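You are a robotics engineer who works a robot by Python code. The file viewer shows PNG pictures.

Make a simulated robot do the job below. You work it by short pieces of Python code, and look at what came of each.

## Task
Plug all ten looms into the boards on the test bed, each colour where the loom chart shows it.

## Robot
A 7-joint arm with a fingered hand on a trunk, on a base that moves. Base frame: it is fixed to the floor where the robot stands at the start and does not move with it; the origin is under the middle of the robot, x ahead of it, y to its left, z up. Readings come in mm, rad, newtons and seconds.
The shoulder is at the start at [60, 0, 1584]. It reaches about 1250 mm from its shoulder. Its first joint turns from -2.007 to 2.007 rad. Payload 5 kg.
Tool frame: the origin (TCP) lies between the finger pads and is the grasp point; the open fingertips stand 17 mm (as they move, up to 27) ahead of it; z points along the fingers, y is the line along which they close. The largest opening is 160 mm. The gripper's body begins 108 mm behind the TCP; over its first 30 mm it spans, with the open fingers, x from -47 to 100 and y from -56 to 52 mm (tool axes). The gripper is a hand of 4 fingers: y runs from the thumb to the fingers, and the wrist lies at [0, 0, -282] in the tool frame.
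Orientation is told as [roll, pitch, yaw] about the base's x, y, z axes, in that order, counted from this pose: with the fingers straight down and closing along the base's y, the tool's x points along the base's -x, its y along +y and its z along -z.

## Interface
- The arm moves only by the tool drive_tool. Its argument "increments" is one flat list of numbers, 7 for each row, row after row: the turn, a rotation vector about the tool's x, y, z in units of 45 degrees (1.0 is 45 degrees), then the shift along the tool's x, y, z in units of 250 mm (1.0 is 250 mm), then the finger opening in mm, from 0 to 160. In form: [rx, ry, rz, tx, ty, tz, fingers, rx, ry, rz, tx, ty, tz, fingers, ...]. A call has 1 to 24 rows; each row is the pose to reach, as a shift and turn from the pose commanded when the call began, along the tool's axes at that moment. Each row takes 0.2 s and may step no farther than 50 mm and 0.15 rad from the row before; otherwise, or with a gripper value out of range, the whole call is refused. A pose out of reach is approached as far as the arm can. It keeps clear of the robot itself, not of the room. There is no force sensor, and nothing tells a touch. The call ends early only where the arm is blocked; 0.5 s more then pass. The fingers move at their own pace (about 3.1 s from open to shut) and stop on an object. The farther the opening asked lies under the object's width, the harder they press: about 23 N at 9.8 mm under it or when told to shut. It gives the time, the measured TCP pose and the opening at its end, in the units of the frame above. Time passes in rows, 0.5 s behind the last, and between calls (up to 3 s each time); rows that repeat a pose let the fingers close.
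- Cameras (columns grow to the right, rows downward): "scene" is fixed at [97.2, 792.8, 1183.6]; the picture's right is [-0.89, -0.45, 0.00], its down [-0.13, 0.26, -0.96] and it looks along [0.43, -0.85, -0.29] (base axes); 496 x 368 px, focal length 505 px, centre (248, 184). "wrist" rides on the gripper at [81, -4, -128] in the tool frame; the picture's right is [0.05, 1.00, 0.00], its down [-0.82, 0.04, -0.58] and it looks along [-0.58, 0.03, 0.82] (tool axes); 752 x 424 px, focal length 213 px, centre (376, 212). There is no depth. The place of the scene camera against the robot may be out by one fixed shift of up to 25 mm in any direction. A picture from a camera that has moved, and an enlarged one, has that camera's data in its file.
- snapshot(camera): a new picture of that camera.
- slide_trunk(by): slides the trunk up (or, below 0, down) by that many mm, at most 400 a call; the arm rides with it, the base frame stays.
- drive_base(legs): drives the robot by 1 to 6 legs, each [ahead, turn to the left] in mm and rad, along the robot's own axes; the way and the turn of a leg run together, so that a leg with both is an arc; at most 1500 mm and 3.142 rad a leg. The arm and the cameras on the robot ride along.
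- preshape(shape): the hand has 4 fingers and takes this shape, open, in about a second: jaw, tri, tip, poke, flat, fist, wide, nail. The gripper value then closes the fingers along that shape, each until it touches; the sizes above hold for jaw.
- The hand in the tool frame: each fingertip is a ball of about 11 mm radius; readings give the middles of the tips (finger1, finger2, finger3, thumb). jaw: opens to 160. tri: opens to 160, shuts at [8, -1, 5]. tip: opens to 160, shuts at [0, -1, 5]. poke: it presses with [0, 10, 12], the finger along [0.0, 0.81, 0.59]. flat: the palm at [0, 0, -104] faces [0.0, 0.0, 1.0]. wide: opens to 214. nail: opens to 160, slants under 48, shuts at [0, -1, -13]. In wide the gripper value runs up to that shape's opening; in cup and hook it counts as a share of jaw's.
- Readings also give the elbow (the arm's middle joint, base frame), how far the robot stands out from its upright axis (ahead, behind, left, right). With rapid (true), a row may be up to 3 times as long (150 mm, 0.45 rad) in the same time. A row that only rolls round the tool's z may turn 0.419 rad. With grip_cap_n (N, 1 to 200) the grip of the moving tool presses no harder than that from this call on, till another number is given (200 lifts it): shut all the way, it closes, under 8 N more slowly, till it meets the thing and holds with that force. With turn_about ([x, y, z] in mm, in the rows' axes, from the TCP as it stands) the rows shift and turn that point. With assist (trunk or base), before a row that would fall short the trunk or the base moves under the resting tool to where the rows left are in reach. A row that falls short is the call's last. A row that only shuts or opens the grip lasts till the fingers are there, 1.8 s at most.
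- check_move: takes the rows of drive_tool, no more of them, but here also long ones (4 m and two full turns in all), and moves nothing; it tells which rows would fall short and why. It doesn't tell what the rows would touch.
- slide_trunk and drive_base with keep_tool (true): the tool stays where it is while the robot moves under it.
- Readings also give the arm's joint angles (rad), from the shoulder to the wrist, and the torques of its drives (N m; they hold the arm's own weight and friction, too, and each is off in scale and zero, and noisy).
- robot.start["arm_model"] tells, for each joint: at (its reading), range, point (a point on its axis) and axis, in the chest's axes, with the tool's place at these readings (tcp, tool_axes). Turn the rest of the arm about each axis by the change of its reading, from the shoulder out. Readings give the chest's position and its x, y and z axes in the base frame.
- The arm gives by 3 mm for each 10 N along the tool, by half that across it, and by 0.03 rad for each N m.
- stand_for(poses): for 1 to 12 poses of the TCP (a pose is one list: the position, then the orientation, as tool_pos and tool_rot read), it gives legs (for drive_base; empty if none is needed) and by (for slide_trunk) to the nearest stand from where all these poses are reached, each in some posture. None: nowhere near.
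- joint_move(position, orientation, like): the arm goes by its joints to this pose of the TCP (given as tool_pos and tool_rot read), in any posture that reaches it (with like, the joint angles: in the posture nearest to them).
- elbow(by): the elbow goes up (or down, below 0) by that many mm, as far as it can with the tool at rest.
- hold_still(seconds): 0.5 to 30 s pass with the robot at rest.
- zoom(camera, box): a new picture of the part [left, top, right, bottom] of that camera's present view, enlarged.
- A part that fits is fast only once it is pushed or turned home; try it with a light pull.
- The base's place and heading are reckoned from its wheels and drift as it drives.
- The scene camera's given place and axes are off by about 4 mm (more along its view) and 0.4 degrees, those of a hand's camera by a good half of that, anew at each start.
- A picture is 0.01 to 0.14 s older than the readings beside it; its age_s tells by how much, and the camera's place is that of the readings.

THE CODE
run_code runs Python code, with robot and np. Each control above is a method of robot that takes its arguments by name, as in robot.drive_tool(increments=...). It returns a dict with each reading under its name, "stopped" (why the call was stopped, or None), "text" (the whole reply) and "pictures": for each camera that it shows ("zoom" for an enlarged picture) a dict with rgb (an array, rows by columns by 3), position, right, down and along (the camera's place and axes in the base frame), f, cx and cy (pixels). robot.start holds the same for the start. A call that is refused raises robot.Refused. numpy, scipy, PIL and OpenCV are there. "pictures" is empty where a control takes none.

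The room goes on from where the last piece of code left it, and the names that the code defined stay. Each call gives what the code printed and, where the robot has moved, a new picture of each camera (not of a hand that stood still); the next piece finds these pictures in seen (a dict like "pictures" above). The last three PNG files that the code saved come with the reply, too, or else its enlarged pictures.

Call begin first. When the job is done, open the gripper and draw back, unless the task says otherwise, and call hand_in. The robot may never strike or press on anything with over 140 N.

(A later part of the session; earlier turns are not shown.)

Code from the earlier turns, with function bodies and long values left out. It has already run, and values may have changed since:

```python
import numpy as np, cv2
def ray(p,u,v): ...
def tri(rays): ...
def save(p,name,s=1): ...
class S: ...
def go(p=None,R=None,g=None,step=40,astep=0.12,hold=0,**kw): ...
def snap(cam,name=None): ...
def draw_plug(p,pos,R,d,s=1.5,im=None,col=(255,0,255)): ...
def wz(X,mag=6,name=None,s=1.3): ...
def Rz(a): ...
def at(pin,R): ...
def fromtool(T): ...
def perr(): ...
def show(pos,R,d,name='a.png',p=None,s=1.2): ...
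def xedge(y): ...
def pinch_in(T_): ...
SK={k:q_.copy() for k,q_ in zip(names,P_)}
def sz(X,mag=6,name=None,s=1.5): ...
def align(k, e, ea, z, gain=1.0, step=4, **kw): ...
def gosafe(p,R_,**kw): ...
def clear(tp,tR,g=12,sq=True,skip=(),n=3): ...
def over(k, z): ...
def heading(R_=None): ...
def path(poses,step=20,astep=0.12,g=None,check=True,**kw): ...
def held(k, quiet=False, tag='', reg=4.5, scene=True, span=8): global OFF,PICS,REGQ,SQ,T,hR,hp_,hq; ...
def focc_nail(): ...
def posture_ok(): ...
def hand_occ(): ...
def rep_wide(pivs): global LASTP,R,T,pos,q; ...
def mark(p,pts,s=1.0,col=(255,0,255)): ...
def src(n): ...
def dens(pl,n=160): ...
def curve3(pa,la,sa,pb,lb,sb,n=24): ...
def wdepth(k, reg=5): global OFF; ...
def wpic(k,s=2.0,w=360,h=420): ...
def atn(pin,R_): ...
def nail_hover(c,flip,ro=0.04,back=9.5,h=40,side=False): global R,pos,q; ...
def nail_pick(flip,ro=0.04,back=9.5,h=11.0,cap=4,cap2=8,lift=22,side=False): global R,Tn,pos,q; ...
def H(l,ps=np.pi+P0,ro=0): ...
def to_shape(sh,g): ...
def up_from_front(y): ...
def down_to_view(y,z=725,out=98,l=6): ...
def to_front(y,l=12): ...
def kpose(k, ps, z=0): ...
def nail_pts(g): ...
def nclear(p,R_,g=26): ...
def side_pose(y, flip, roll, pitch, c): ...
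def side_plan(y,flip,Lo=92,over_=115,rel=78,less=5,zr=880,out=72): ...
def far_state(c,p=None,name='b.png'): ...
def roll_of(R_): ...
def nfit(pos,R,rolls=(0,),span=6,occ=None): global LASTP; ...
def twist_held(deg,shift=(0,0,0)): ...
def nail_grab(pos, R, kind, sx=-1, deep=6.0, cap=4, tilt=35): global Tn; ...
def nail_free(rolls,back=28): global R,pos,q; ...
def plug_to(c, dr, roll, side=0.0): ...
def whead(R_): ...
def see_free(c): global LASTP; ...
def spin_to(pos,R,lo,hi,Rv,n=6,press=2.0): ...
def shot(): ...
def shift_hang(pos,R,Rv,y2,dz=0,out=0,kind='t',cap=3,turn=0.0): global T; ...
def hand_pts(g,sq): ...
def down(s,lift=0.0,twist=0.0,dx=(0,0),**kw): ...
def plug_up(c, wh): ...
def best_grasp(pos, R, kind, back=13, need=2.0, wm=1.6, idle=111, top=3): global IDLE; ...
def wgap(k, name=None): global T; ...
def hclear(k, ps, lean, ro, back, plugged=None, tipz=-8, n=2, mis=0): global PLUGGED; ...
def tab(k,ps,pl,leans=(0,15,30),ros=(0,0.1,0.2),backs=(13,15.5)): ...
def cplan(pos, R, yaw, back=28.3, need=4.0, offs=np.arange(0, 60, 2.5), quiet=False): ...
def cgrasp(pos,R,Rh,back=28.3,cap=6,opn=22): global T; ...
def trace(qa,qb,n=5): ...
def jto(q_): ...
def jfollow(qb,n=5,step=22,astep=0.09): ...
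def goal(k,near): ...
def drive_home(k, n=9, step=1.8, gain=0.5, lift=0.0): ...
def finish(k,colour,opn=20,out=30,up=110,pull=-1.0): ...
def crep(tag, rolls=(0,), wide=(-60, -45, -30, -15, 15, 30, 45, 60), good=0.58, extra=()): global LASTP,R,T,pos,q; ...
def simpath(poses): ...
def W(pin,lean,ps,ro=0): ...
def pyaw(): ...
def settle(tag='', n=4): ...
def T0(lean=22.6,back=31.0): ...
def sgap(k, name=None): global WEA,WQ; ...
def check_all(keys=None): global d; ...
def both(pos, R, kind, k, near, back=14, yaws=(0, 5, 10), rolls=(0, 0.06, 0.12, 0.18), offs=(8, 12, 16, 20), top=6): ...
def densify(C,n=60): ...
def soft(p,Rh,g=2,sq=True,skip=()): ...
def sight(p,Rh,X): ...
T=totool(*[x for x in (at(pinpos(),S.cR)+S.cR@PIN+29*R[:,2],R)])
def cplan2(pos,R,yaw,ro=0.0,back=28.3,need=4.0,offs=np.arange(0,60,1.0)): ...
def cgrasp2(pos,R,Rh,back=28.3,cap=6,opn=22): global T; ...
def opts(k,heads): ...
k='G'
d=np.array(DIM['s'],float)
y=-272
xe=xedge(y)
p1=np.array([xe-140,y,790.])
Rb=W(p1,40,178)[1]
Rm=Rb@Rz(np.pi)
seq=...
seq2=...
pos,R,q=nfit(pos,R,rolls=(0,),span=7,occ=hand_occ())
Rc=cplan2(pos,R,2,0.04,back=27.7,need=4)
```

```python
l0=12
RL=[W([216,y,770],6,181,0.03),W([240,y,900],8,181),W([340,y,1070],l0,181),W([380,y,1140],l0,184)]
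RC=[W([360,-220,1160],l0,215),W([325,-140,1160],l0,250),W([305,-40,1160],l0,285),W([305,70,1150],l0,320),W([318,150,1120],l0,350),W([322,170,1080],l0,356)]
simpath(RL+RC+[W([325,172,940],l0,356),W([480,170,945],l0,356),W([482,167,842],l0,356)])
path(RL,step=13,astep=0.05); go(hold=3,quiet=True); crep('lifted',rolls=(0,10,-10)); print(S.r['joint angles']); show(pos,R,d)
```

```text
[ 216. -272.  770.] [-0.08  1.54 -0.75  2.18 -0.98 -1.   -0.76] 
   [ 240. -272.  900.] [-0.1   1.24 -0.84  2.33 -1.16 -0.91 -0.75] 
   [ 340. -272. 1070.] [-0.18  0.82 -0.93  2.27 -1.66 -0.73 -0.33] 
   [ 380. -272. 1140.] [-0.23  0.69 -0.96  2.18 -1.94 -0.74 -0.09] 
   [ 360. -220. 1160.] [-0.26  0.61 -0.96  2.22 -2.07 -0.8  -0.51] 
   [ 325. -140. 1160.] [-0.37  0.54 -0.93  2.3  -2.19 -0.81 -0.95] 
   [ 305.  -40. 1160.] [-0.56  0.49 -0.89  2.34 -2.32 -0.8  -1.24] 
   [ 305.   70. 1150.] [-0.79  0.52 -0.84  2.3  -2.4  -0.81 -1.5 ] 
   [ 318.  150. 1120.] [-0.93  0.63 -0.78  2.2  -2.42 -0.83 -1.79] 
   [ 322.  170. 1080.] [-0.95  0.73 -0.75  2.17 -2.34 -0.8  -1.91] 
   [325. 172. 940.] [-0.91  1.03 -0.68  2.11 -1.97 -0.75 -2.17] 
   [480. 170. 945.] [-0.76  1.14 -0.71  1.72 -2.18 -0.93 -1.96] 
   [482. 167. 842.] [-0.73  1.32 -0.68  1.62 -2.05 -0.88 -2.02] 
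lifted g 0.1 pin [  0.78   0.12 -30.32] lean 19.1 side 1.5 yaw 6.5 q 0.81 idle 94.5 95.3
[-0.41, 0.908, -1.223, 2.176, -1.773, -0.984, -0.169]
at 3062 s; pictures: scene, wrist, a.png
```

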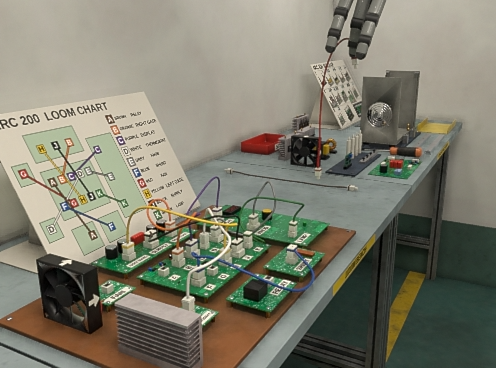

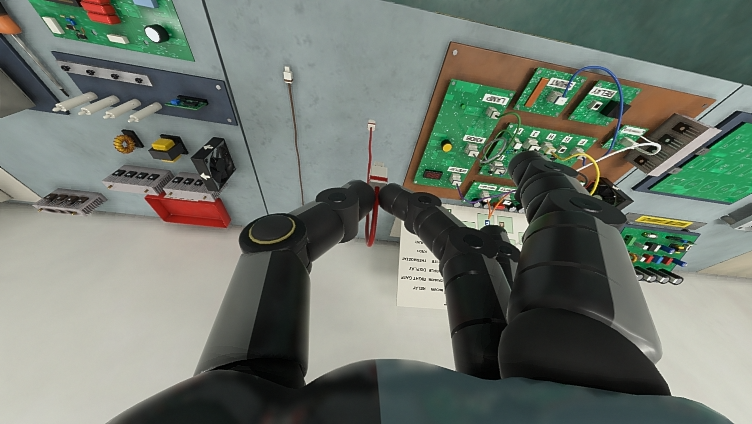

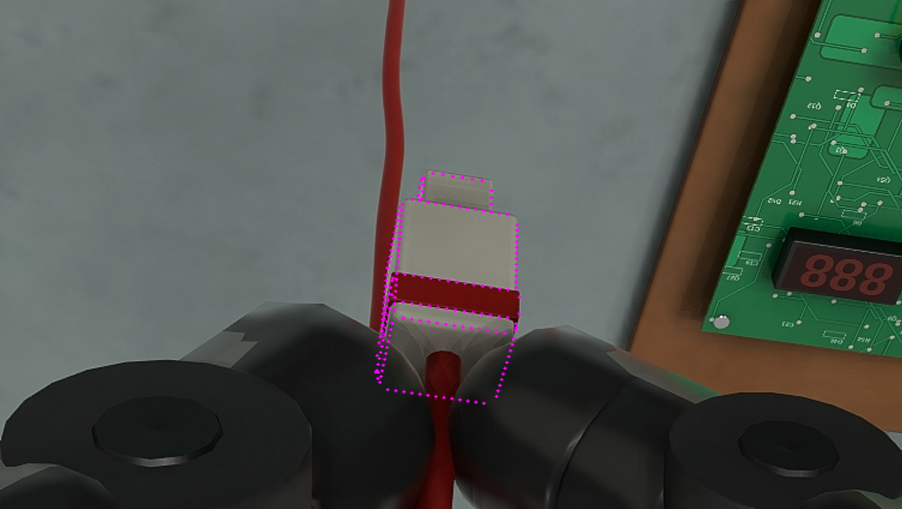

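```python
path(RC,step=12,astep=0.05); go(hold=5,quiet=True); crep('front',rolls=(0,10,-10)); print(S.r['joint angles'],pyaw())
save(snap('scene')['rgb'],'b.png'); show(pos,R,d)
```

```text
front g 0.1 pin [  0.33   0.59 -29.62] lean 22.2 side 2.7 yaw 2.2 q 0.97 idle 94.7 94.0
[-0.955, 0.717, -0.728, 2.169, -2.353, -0.789, -1.892] -4.427919354231449
at 3079 s; pictures: scene, wrist, b.png, a.png
```

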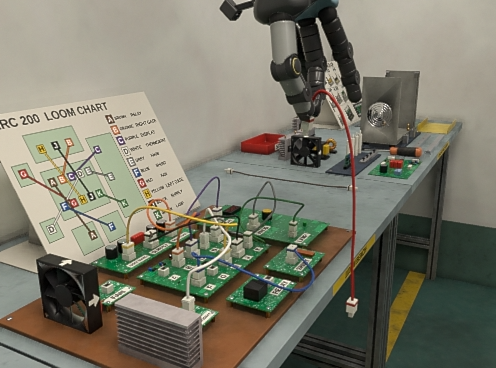

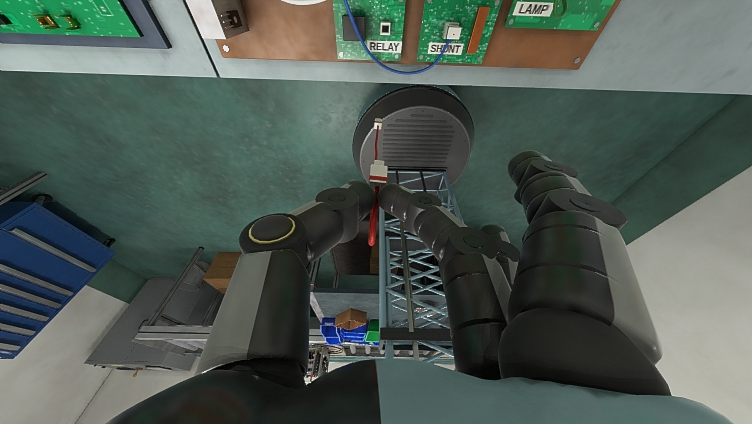

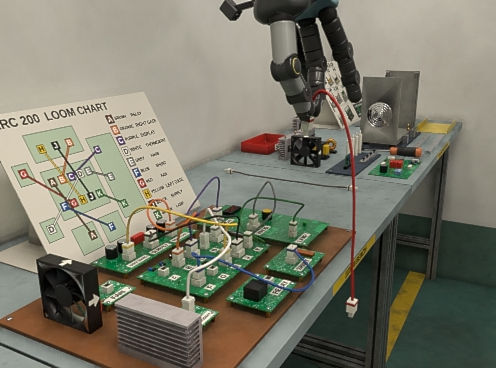

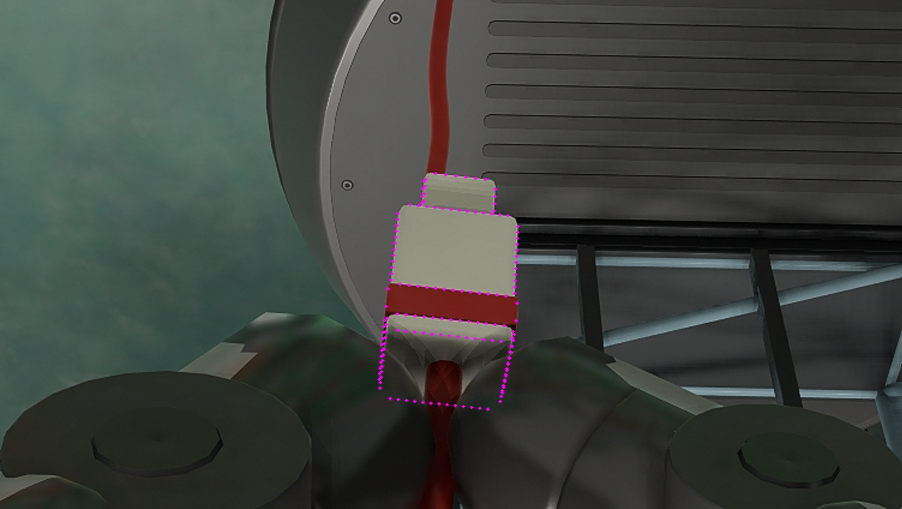

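```python
RI=[W([325,172,935],20,358),W([400,172,935],22,359),W([440,172,945],22,360)]
path(RI,step=12,astep=0.05); go(hold=2,quiet=True); crep('in',rolls=(0,10,-10)); print(S.r['joint angles'],pyaw())
pS=sz([420,170,860],2,'a.png',1.6)
```

```text
in g 0.1 pin [  0.55   0.45 -29.82] lean 22.5 side 2.5 yaw 3.9 q 0.92 idle 94.7 94.0
[-0.717, 1.122, -0.606, 1.682, -2.361, -1.026, -1.908] -1.7033036322638964
at 3085 s; pictures: scene, wrist, a.png
```

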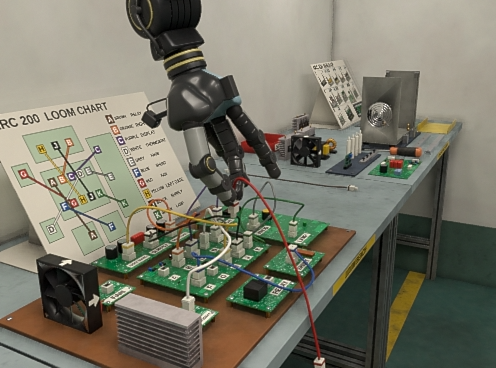

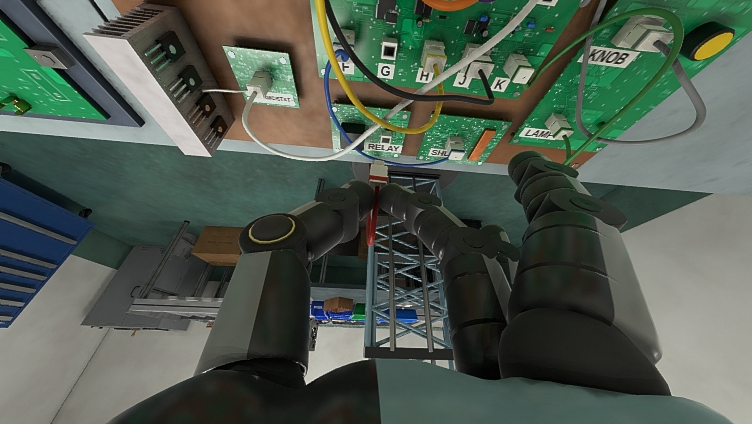

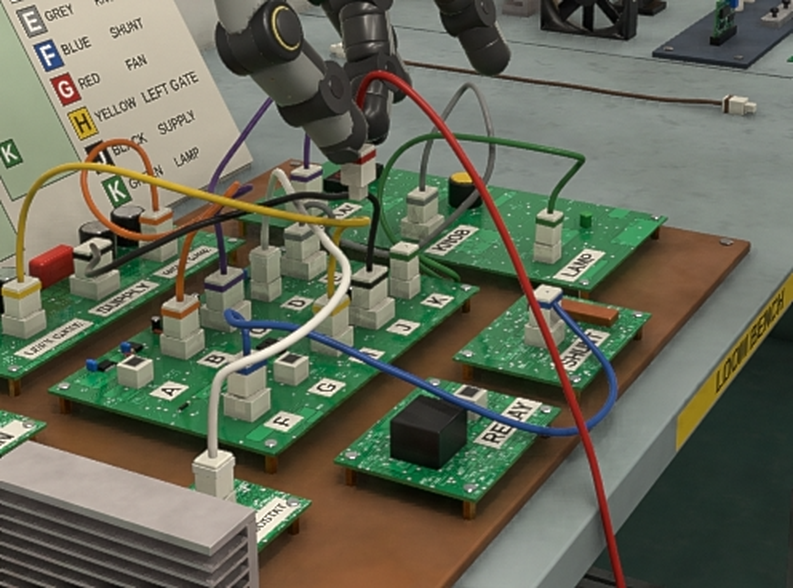

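```python
OFF=np.array([-1.0,-2.0,0.5])
def overxy(x,y,z):
    p,Rh=over(k,z); return p+np.array([x,y,0])-SK[k]*[1,1,0]+OFF,Rh
p,Rh=overxy(479,173,92); gosafe(p,Rh,step=6,astep=0.04,hold=2,quiet=True); crep('above',rolls=(0,8,-8)); print(pyaw(),np.degrees(heading()))
pA=wz([480,172,885],4,'b.png',1.4); pS=sz([480,172,880],6,'a.png',1.6)
```

```text
above g 0.1 pin [  0.43   0.59 -29.72] lean 22.3 side 2.8 yaw 3.7 q 0.94 idle 94.7 94.0
0.19639825981539616 1.6780890455772577
at 3087 s; pictures: scene, wrist, b.png, a.png
```

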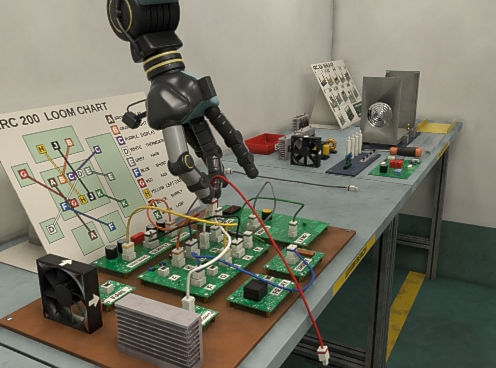

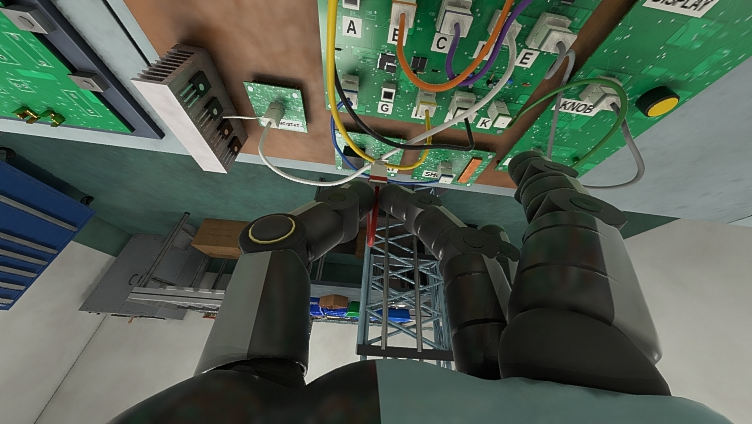

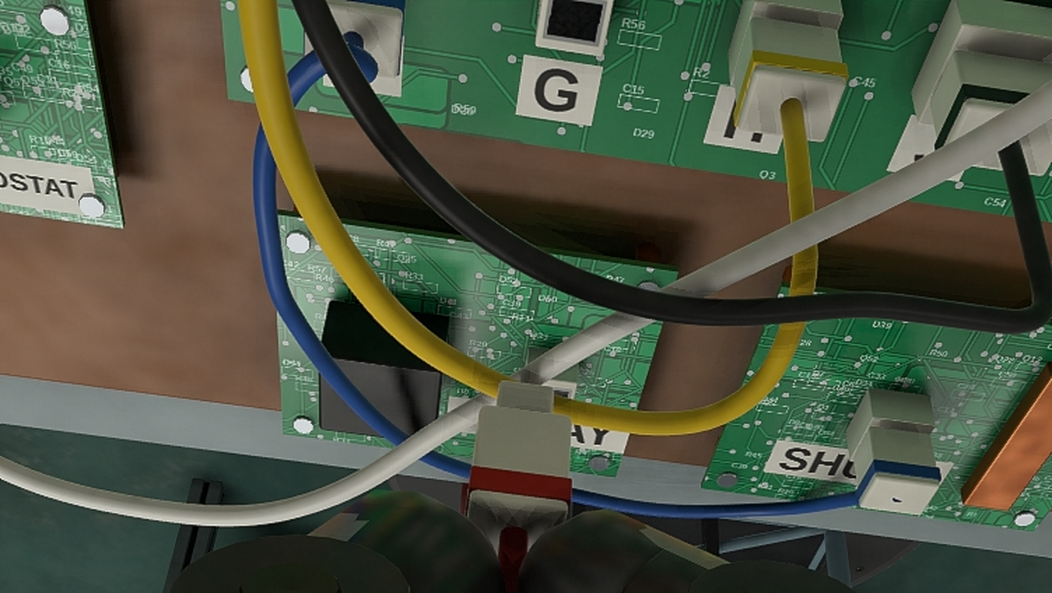

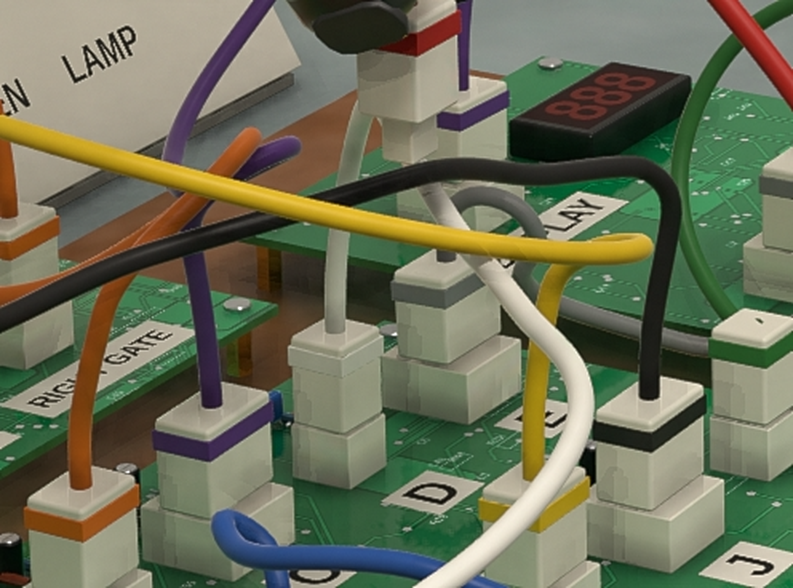

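```python
X1,e1=tri([ray(pA,510/1.4,387/1.4),ray(pS,478/1.6,248/1.6)]); X2,e2=tri([ray(pA,652/1.4,304/1.4),ray(pS,425/1.6,174/1.6)]); print(X1,e1,X2,e2)
def match(pa,uva,pb,lb,sb):
    B=dens(lb)/sb; ra=ray(pa,*uva); res=[tri([ra,ray(pb,*b)]) for b in B]; i=int(np.argmin([r[1][0] for r in res])); return res[i][0].round(1),round(res[i][1][0],1)
yS=[(0,130),(150,172),(300,212),(400,236),(480,248),(560,250),(640,245)]; bS=[(0,312),(100,272),(230,232),(330,200),(410,174),(480,167),(560,170),(640,172)]
for uv in ((510,387),(420,335),(340,255),(285,150)): print('yellow',match(pA,np.array(uv)/1.4,pS,yS,1.6))
for uv in ((652,304),(560,275),(480,232),(400,160),(345,85)): print('black',match(pA,np.array(uv)/1.4,pS,bS,1.6))
P_,R_=fromtool(T); print('nose',P_+8*R_[:,2])
```

```text
[465.07 172.45 890.19] [0.9081039134935974, 0.9081039134934766] [486.37 153.24 892.87] [1.2596798902650317, 1.2596798902650184]
yellow (array([466.8, 173. , 891. ]), 0.1)
yellow (array([481.6, 186.9, 897.7]), 0.1)
yellow (array([499.6, 197. , 904.2]), 0.0)
yellow (array([517. , 202.2, 908.4]), 0.1)
black (array([488.2, 154.2, 893.6]), 0.1)
black (array([492.1, 167.9, 894.1]), 0.1)
black (array([497.2, 179.5, 893.5]), 0.0)
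black (array([505.6, 190.6, 891.8]), 0.1)
black (array([513.8, 197.9, 889.5]), 0.1)
nose [478.01 170.95 904.17]
at 3087 s; pictures: none, as the robot has not moved
```

```python
go(S.cp+[3.5,1.3,0],step=2,quiet=True); go(S.cp+[0,0,-17],step=2.5,quiet=True); pA=wz([480,172,885],5,'a.png',1.2)
go(S.cp+[0,0,-13],step=2.5,quiet=True); crep('through',rolls=(0,8,-8)); pA=wz([480,172,875],4,'b.png',1.3); pS=sz([480,172,875],6,'c.png',1.5)
```

```text
through g 0.1 pin [ -0.16   0.62 -29.24] lean 21.8 side 2.8 yaw 3.2 q 0.80 idle 94.7 94.0
at 3091 s; pictures: scene, wrist, a.png, b.png, c.png
```

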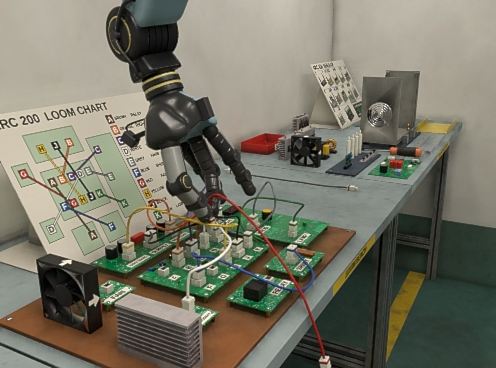

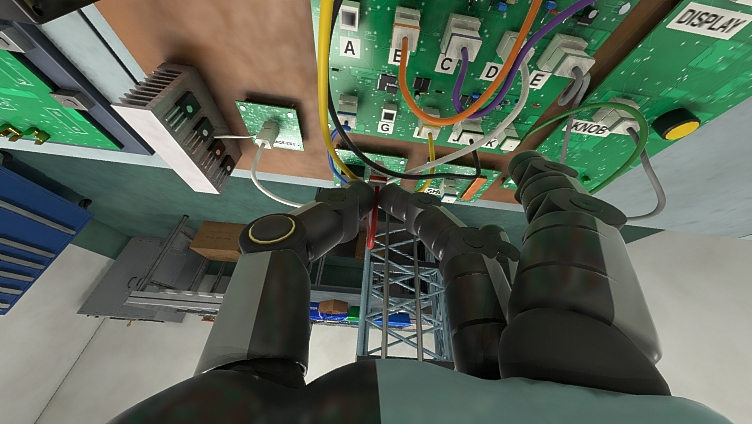

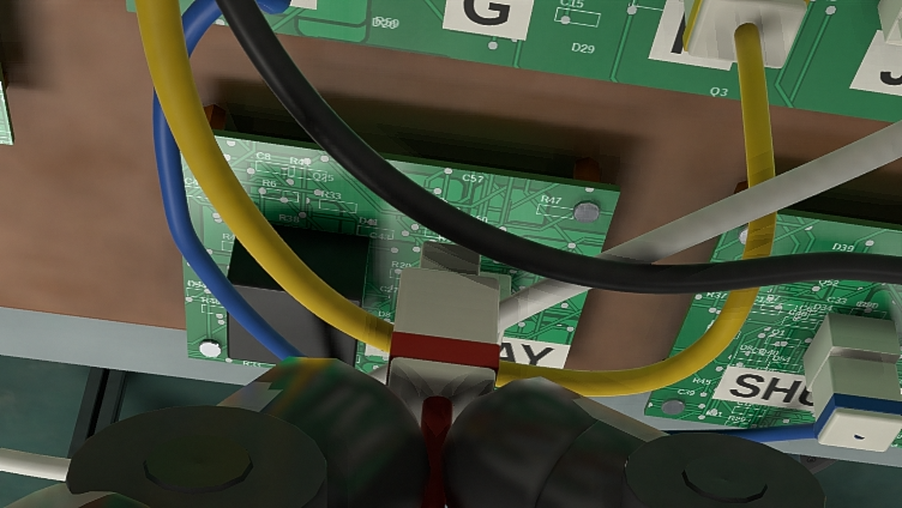

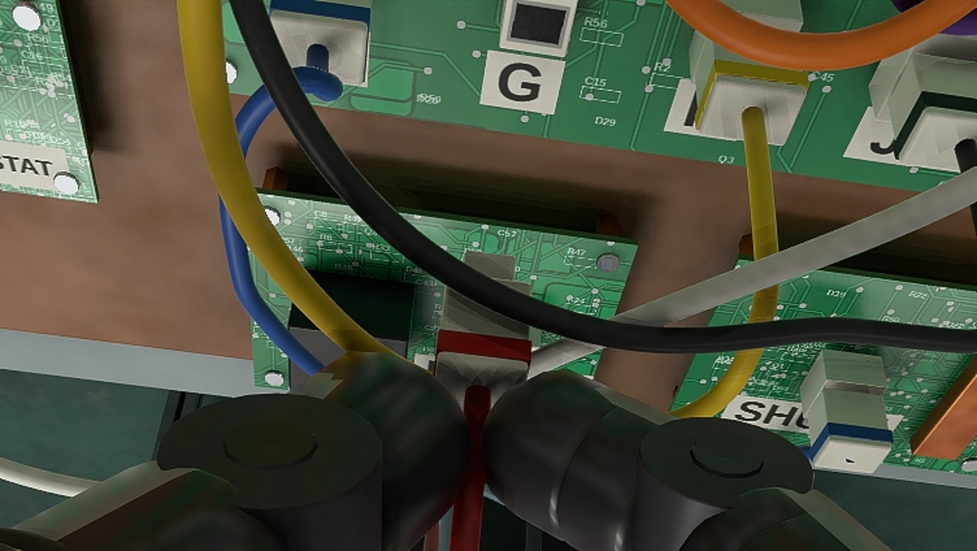

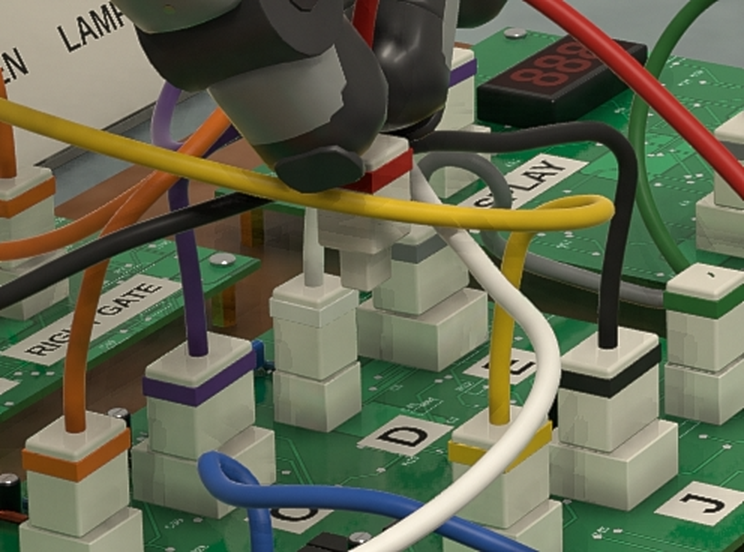

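```python
p,Rh=overxy(482,169,45); gosafe(p,Rh,step=3,astep=0.03,quiet=True); pA=wz([482,167,850],4,'a.png',1.2)
p,Rh=overxy(482,167,30); gosafe(p,Rh,step=3,astep=0.03,hold=1,quiet=True); crep('30',rolls=(0,8,-8)); pA=wz([482,167,835],4,'b.png',1.3); pS=sz([482,167,845],6,'c.png',1.5)
```

```text
30 g 0.1 pin [ -0.05   0.65 -29.33] lean 21.5 side 2.7 yaw 5.3 q 0.75 idle 94.7 94.0
at 3094 s; pictures: scene, wrist, a.png, b.png, c.png
```

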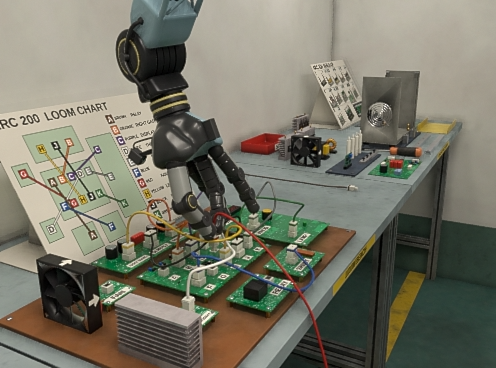

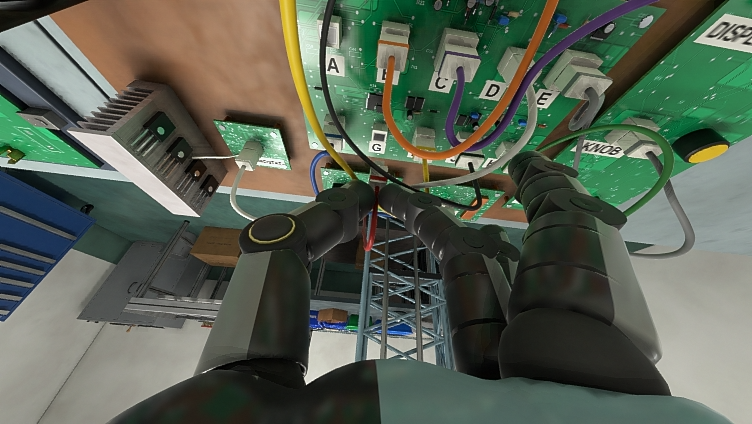

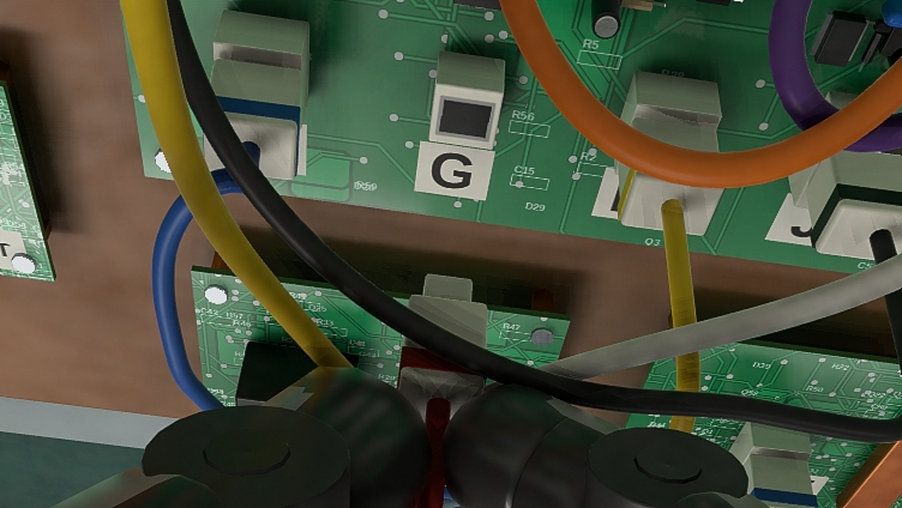

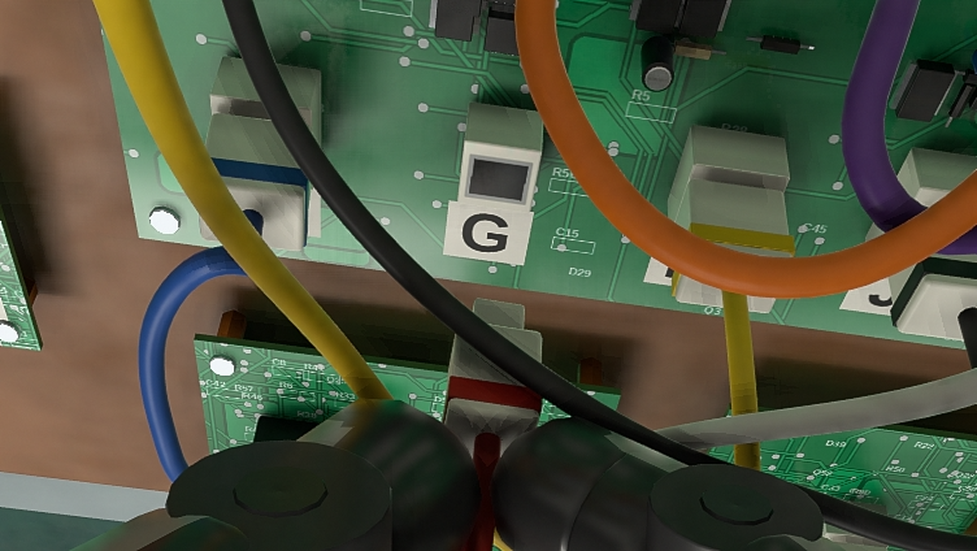

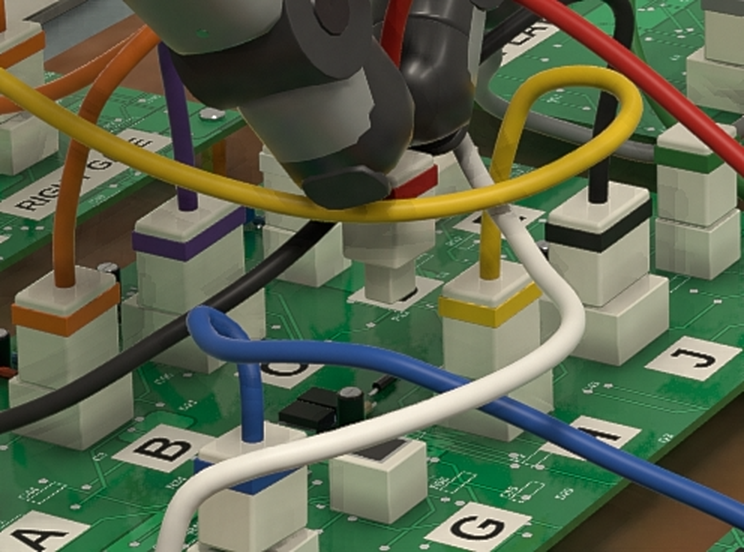

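```python
e,ea=held(k,reg=5,span=5)
align(k,e,ea,18,step=3); e,ea=held(k,span=4); save(draw_plug(PICS[0],hp_,hR,d),'a.png')
align(k,e,ea,9,step=3); e,ea=held(k,span=4); save(draw_plug(PICS[0],hp_,hR,d),'b.png'); save(draw_plug(PICS[1],hp_,hR,d,1.5),'c.png')
```

```text
tip [-2.27 -1.8  29.06] ang [ 0.1  0.3 -2.1] q 0.75 reg 29 26 dq 1.32 pin [ -0.05   0.64 -29.32] piv 68 OFF [ 0.77 -0.04  1.36] g 0.1
 tip [-0.53  0.68 18.46] ang [-0.6 -0.   0.1] q 0.76 reg 29 24 dq 1.38 pin [ -0.21   0.95 -29.2 ] piv 68 OFF [ 1.46 -0.84  1.01] g 0.1
 tip [ 0.34 -0.21  8.54] ang [ 0.6 -0.  -0.7] q 0.77 reg 20 21 dq 1.48 pin [ -0.09   0.68 -29.31] piv 68 OFF [ 1.02 -0.52  1.37] g 0.1
at 3097 s; pictures: scene, wrist, a.png, b.png, c.png
```

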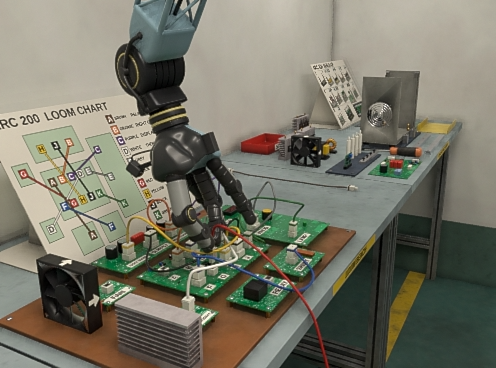

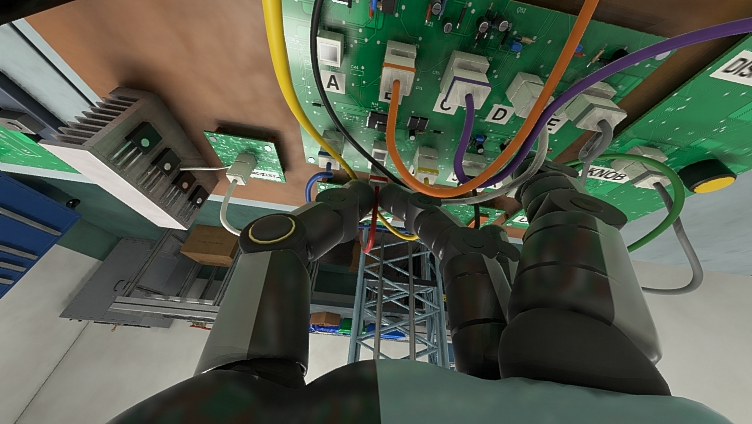

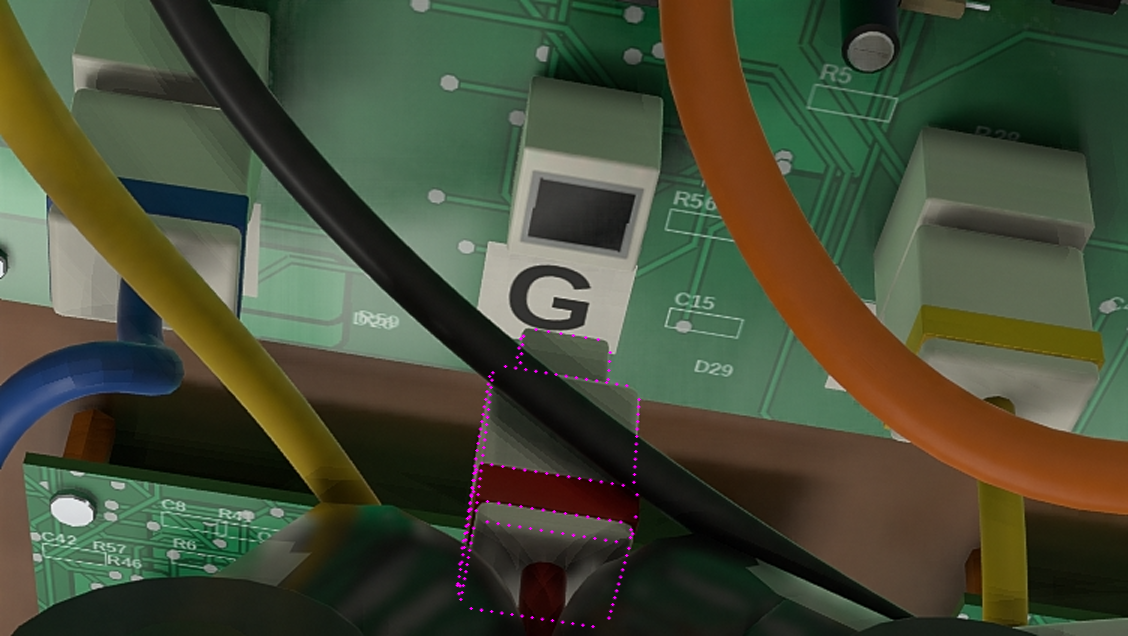

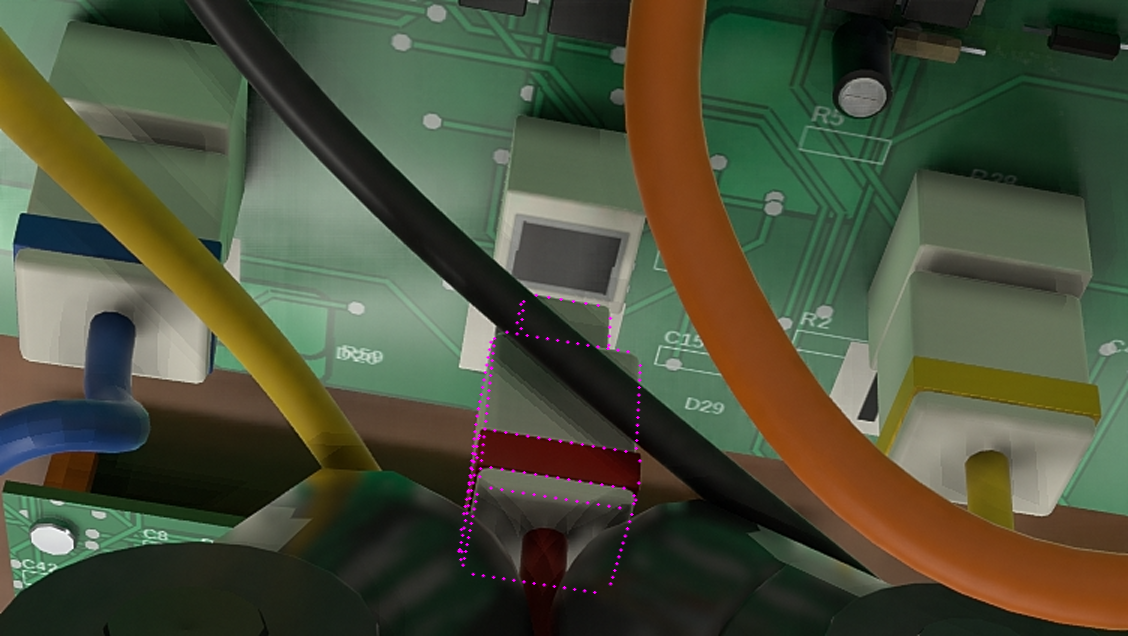

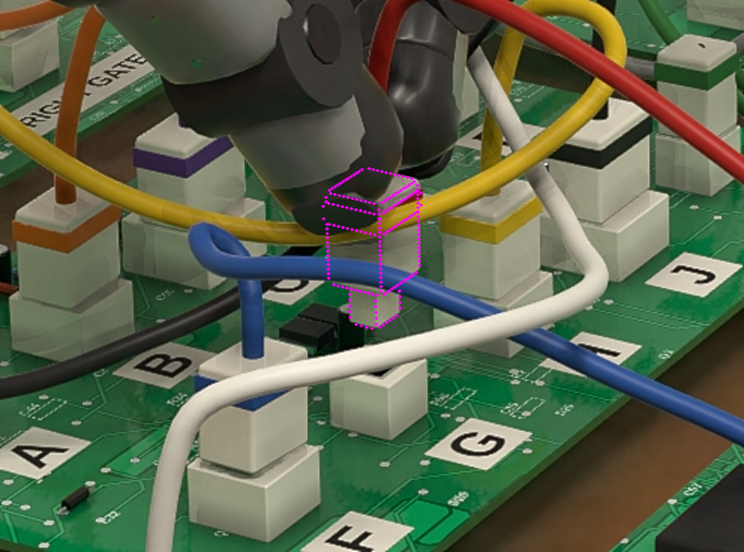

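```python
align(k,e,ea,4,step=2); G0=perr()[0]; e,ea=held(k,span=4)
align(k,e,ea,1.5,step=2,hold=1); e,ea=held(k,span=4)
save(PICS[0]['rgb'],'a.png'); save(draw_plug(PICS[0],hp_,hR,d),'b.png'); pS=sz(SK[k]+[0,0,10],9,'c.png',1.6)
```

```text
tip [-0.6   0.12  4.46] ang [ 0.   0.3 -0.1] q 0.69 reg 14 11 dq 1.59 pin [  0.     0.65 -29.44] piv 69 OFF [ 1.3  -0.67  0.78] g 0.1
 tip [0.52 0.04 2.96] ang [-0.2 -0.5  1.4] q 0.64 reg 15 8 dq 1.40 pin [  0.11   0.59 -29.48] piv 68 OFF [ 1.   -0.88 -0.72] g 0.1
at 3099 s; pictures: scene, wrist, a.png, b.png, c.png
```

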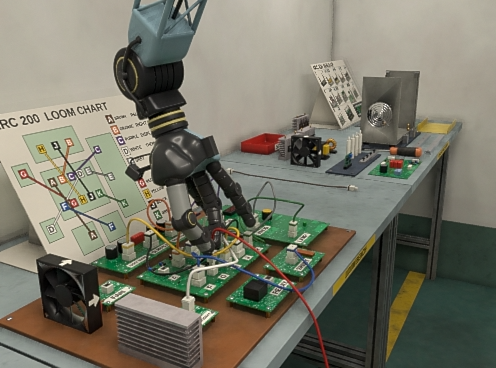

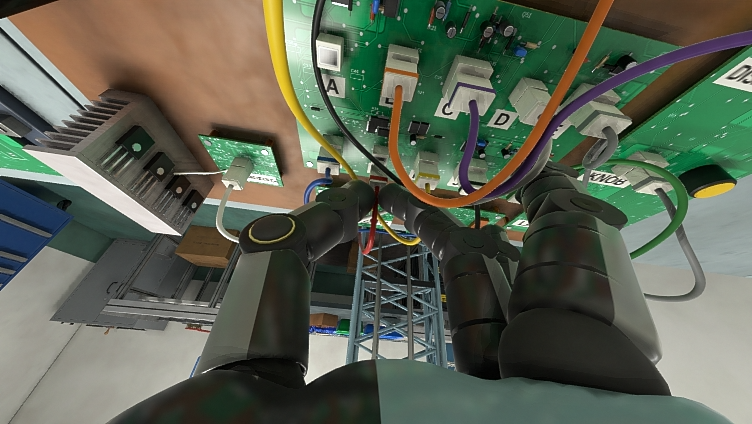

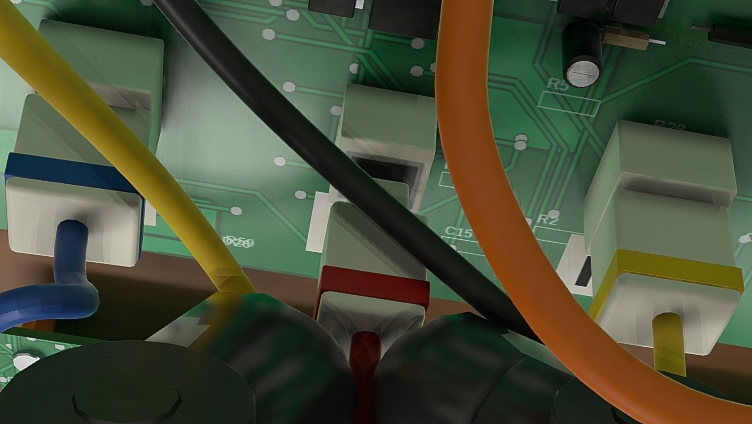

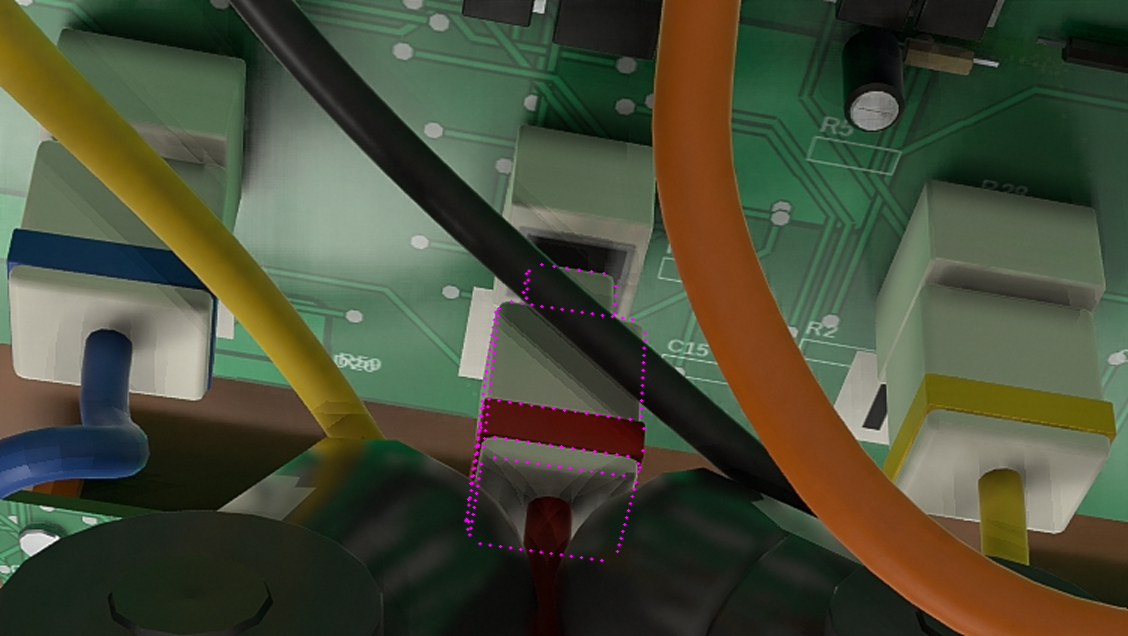

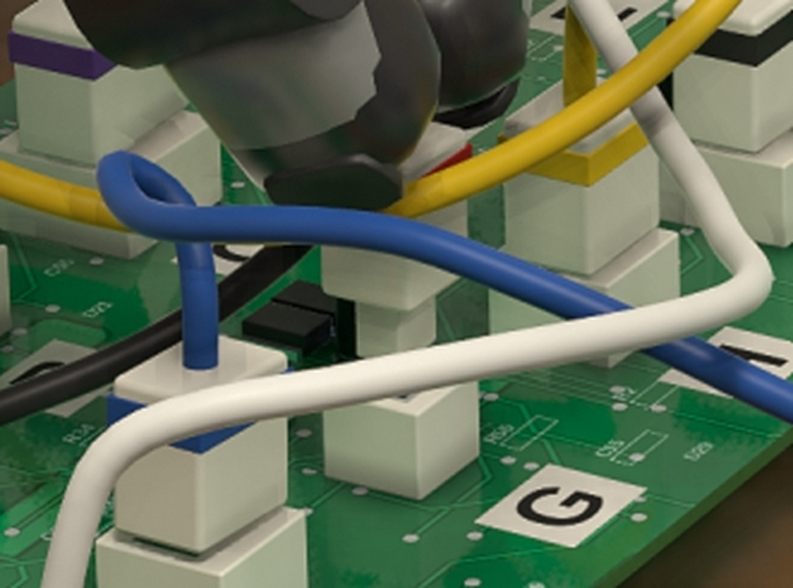

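```python
OFF=np.array([1.1,-0.8,0.2]); G0=perr()[0]
down(2.5,dx=(-0.6,-0.1)); sgap(k)
down(1.8); sgap(k)
down(1.8); sgap(k,'a.png'); pS=sz(SK[k]+[0,0,10],9,'c.png',1.6)
```

```text
tip 0.5 c 1.29 (wrist 0.1) q 0.76 ang [ 1.1 -0.   0.6] pin [  0.44   0.26 -29.72] give [ 1.2  -1.13 -0.6 ]
  tip 0.0 c 1.35 (wrist -0.3) q 0.80 ang [0.8 0.2 0.4] pin [  0.77   0.26 -29.93] give [ 1.41 -0.94  0.7 ]
  tip -1.8 c 1.41 (wrist -2.0) q 0.71 ang [ 0.7 -0.4 -0.3] pin [  1.05   0.29 -29.68] give [ 1.11 -1.34 -0.3 ]
at 3101 s; pictures: scene, wrist, a.png, c.png
```

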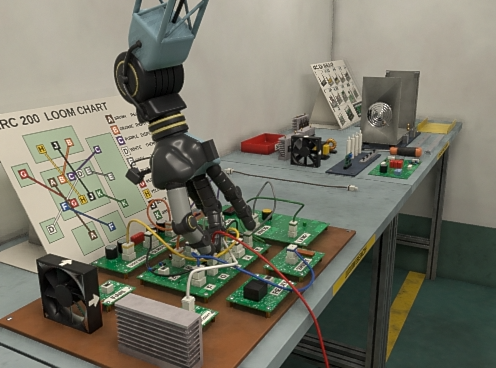

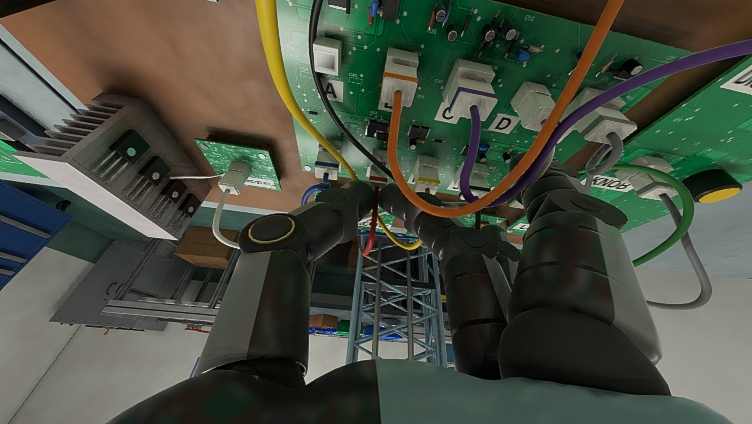

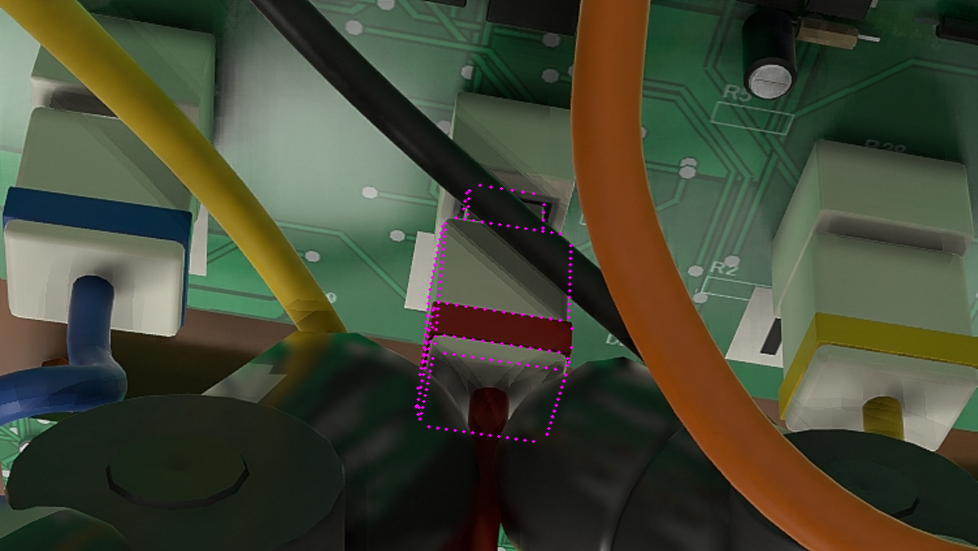

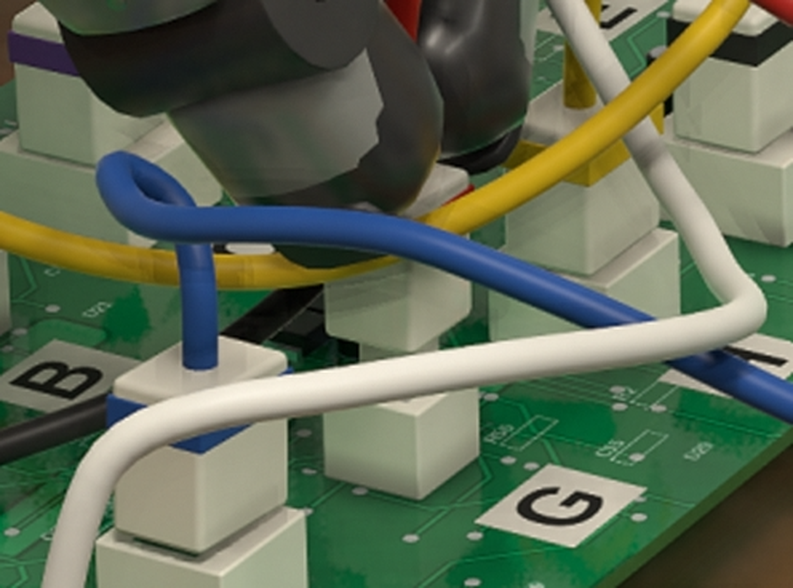

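```python
def drive2(k,n=8,step=1.8,gain=0.5):
    zs=[]; L=8-pinch_in(T)[2]
    for i in range(n):
        dx=np.clip(np.array([-WEA[1],WEA[0]])*L*gain,-1,1)*(WQ[0]>0.5)
        down(step,dx=dx); zs.append(sgap(k,'a.png'))
        if np.abs(WEA[:2]).max()>0.14: print('leans'); break
        if (perr()[0]-G0)[2]>7.5: print('gives'); break
        if len(zs)>1 and zs[-2]<-7.5 and zs[-1]>zs[-2]-0.3: break
    return zs[-1]
z=drive2(k); pS=sz(SK[k]+[0,0,10],9,'c.png',1.6)
```

```text
tip -2.2 c 1.38 (wrist -2.3) q 0.70 ang [ 0.6 -0.  -0.4] pin [  1.18   0.28 -29.64] give [ 1.27 -1.25  3.4 ]
  tip -3.0 c 1.37 (wrist -3.6) q 0.75 ang [ 0.3 -0.4 -0.2] pin [  1.42   0.27 -29.47] give [ 2.07 -0.86  3.01]
  tip -6.5 c 1.34 (wrist -6.4) q 0.74 ang [0.9 0.8 0.7] pin [  1.25   0.29 -29.26] give [ 0.65 -1.24  1.7 ]
  tip -7.0 c 1.4 (wrist -6.6) q 0.74 ang [-0.8  0.4  1.4] pin [  1.01   0.79 -28.96] give [ 1.98 -2.04  3.71]
  tip -8.5 c 1.41 (wrist -8.1) q 0.76 ang [-0.   1.5  1.8] pin [  0.74   0.68 -28.79] give [ 1.93 -0.67  3.21]
  tip -7.2 c 1.23 (wrist -8.3) q 0.75 ang [-0.   0.3  1.7] pin [  0.65   0.7  -28.08] give [ 1.92 -2.28  4.1 ]
at 3105 s; pictures: scene, wrist, a.png, c.png
```

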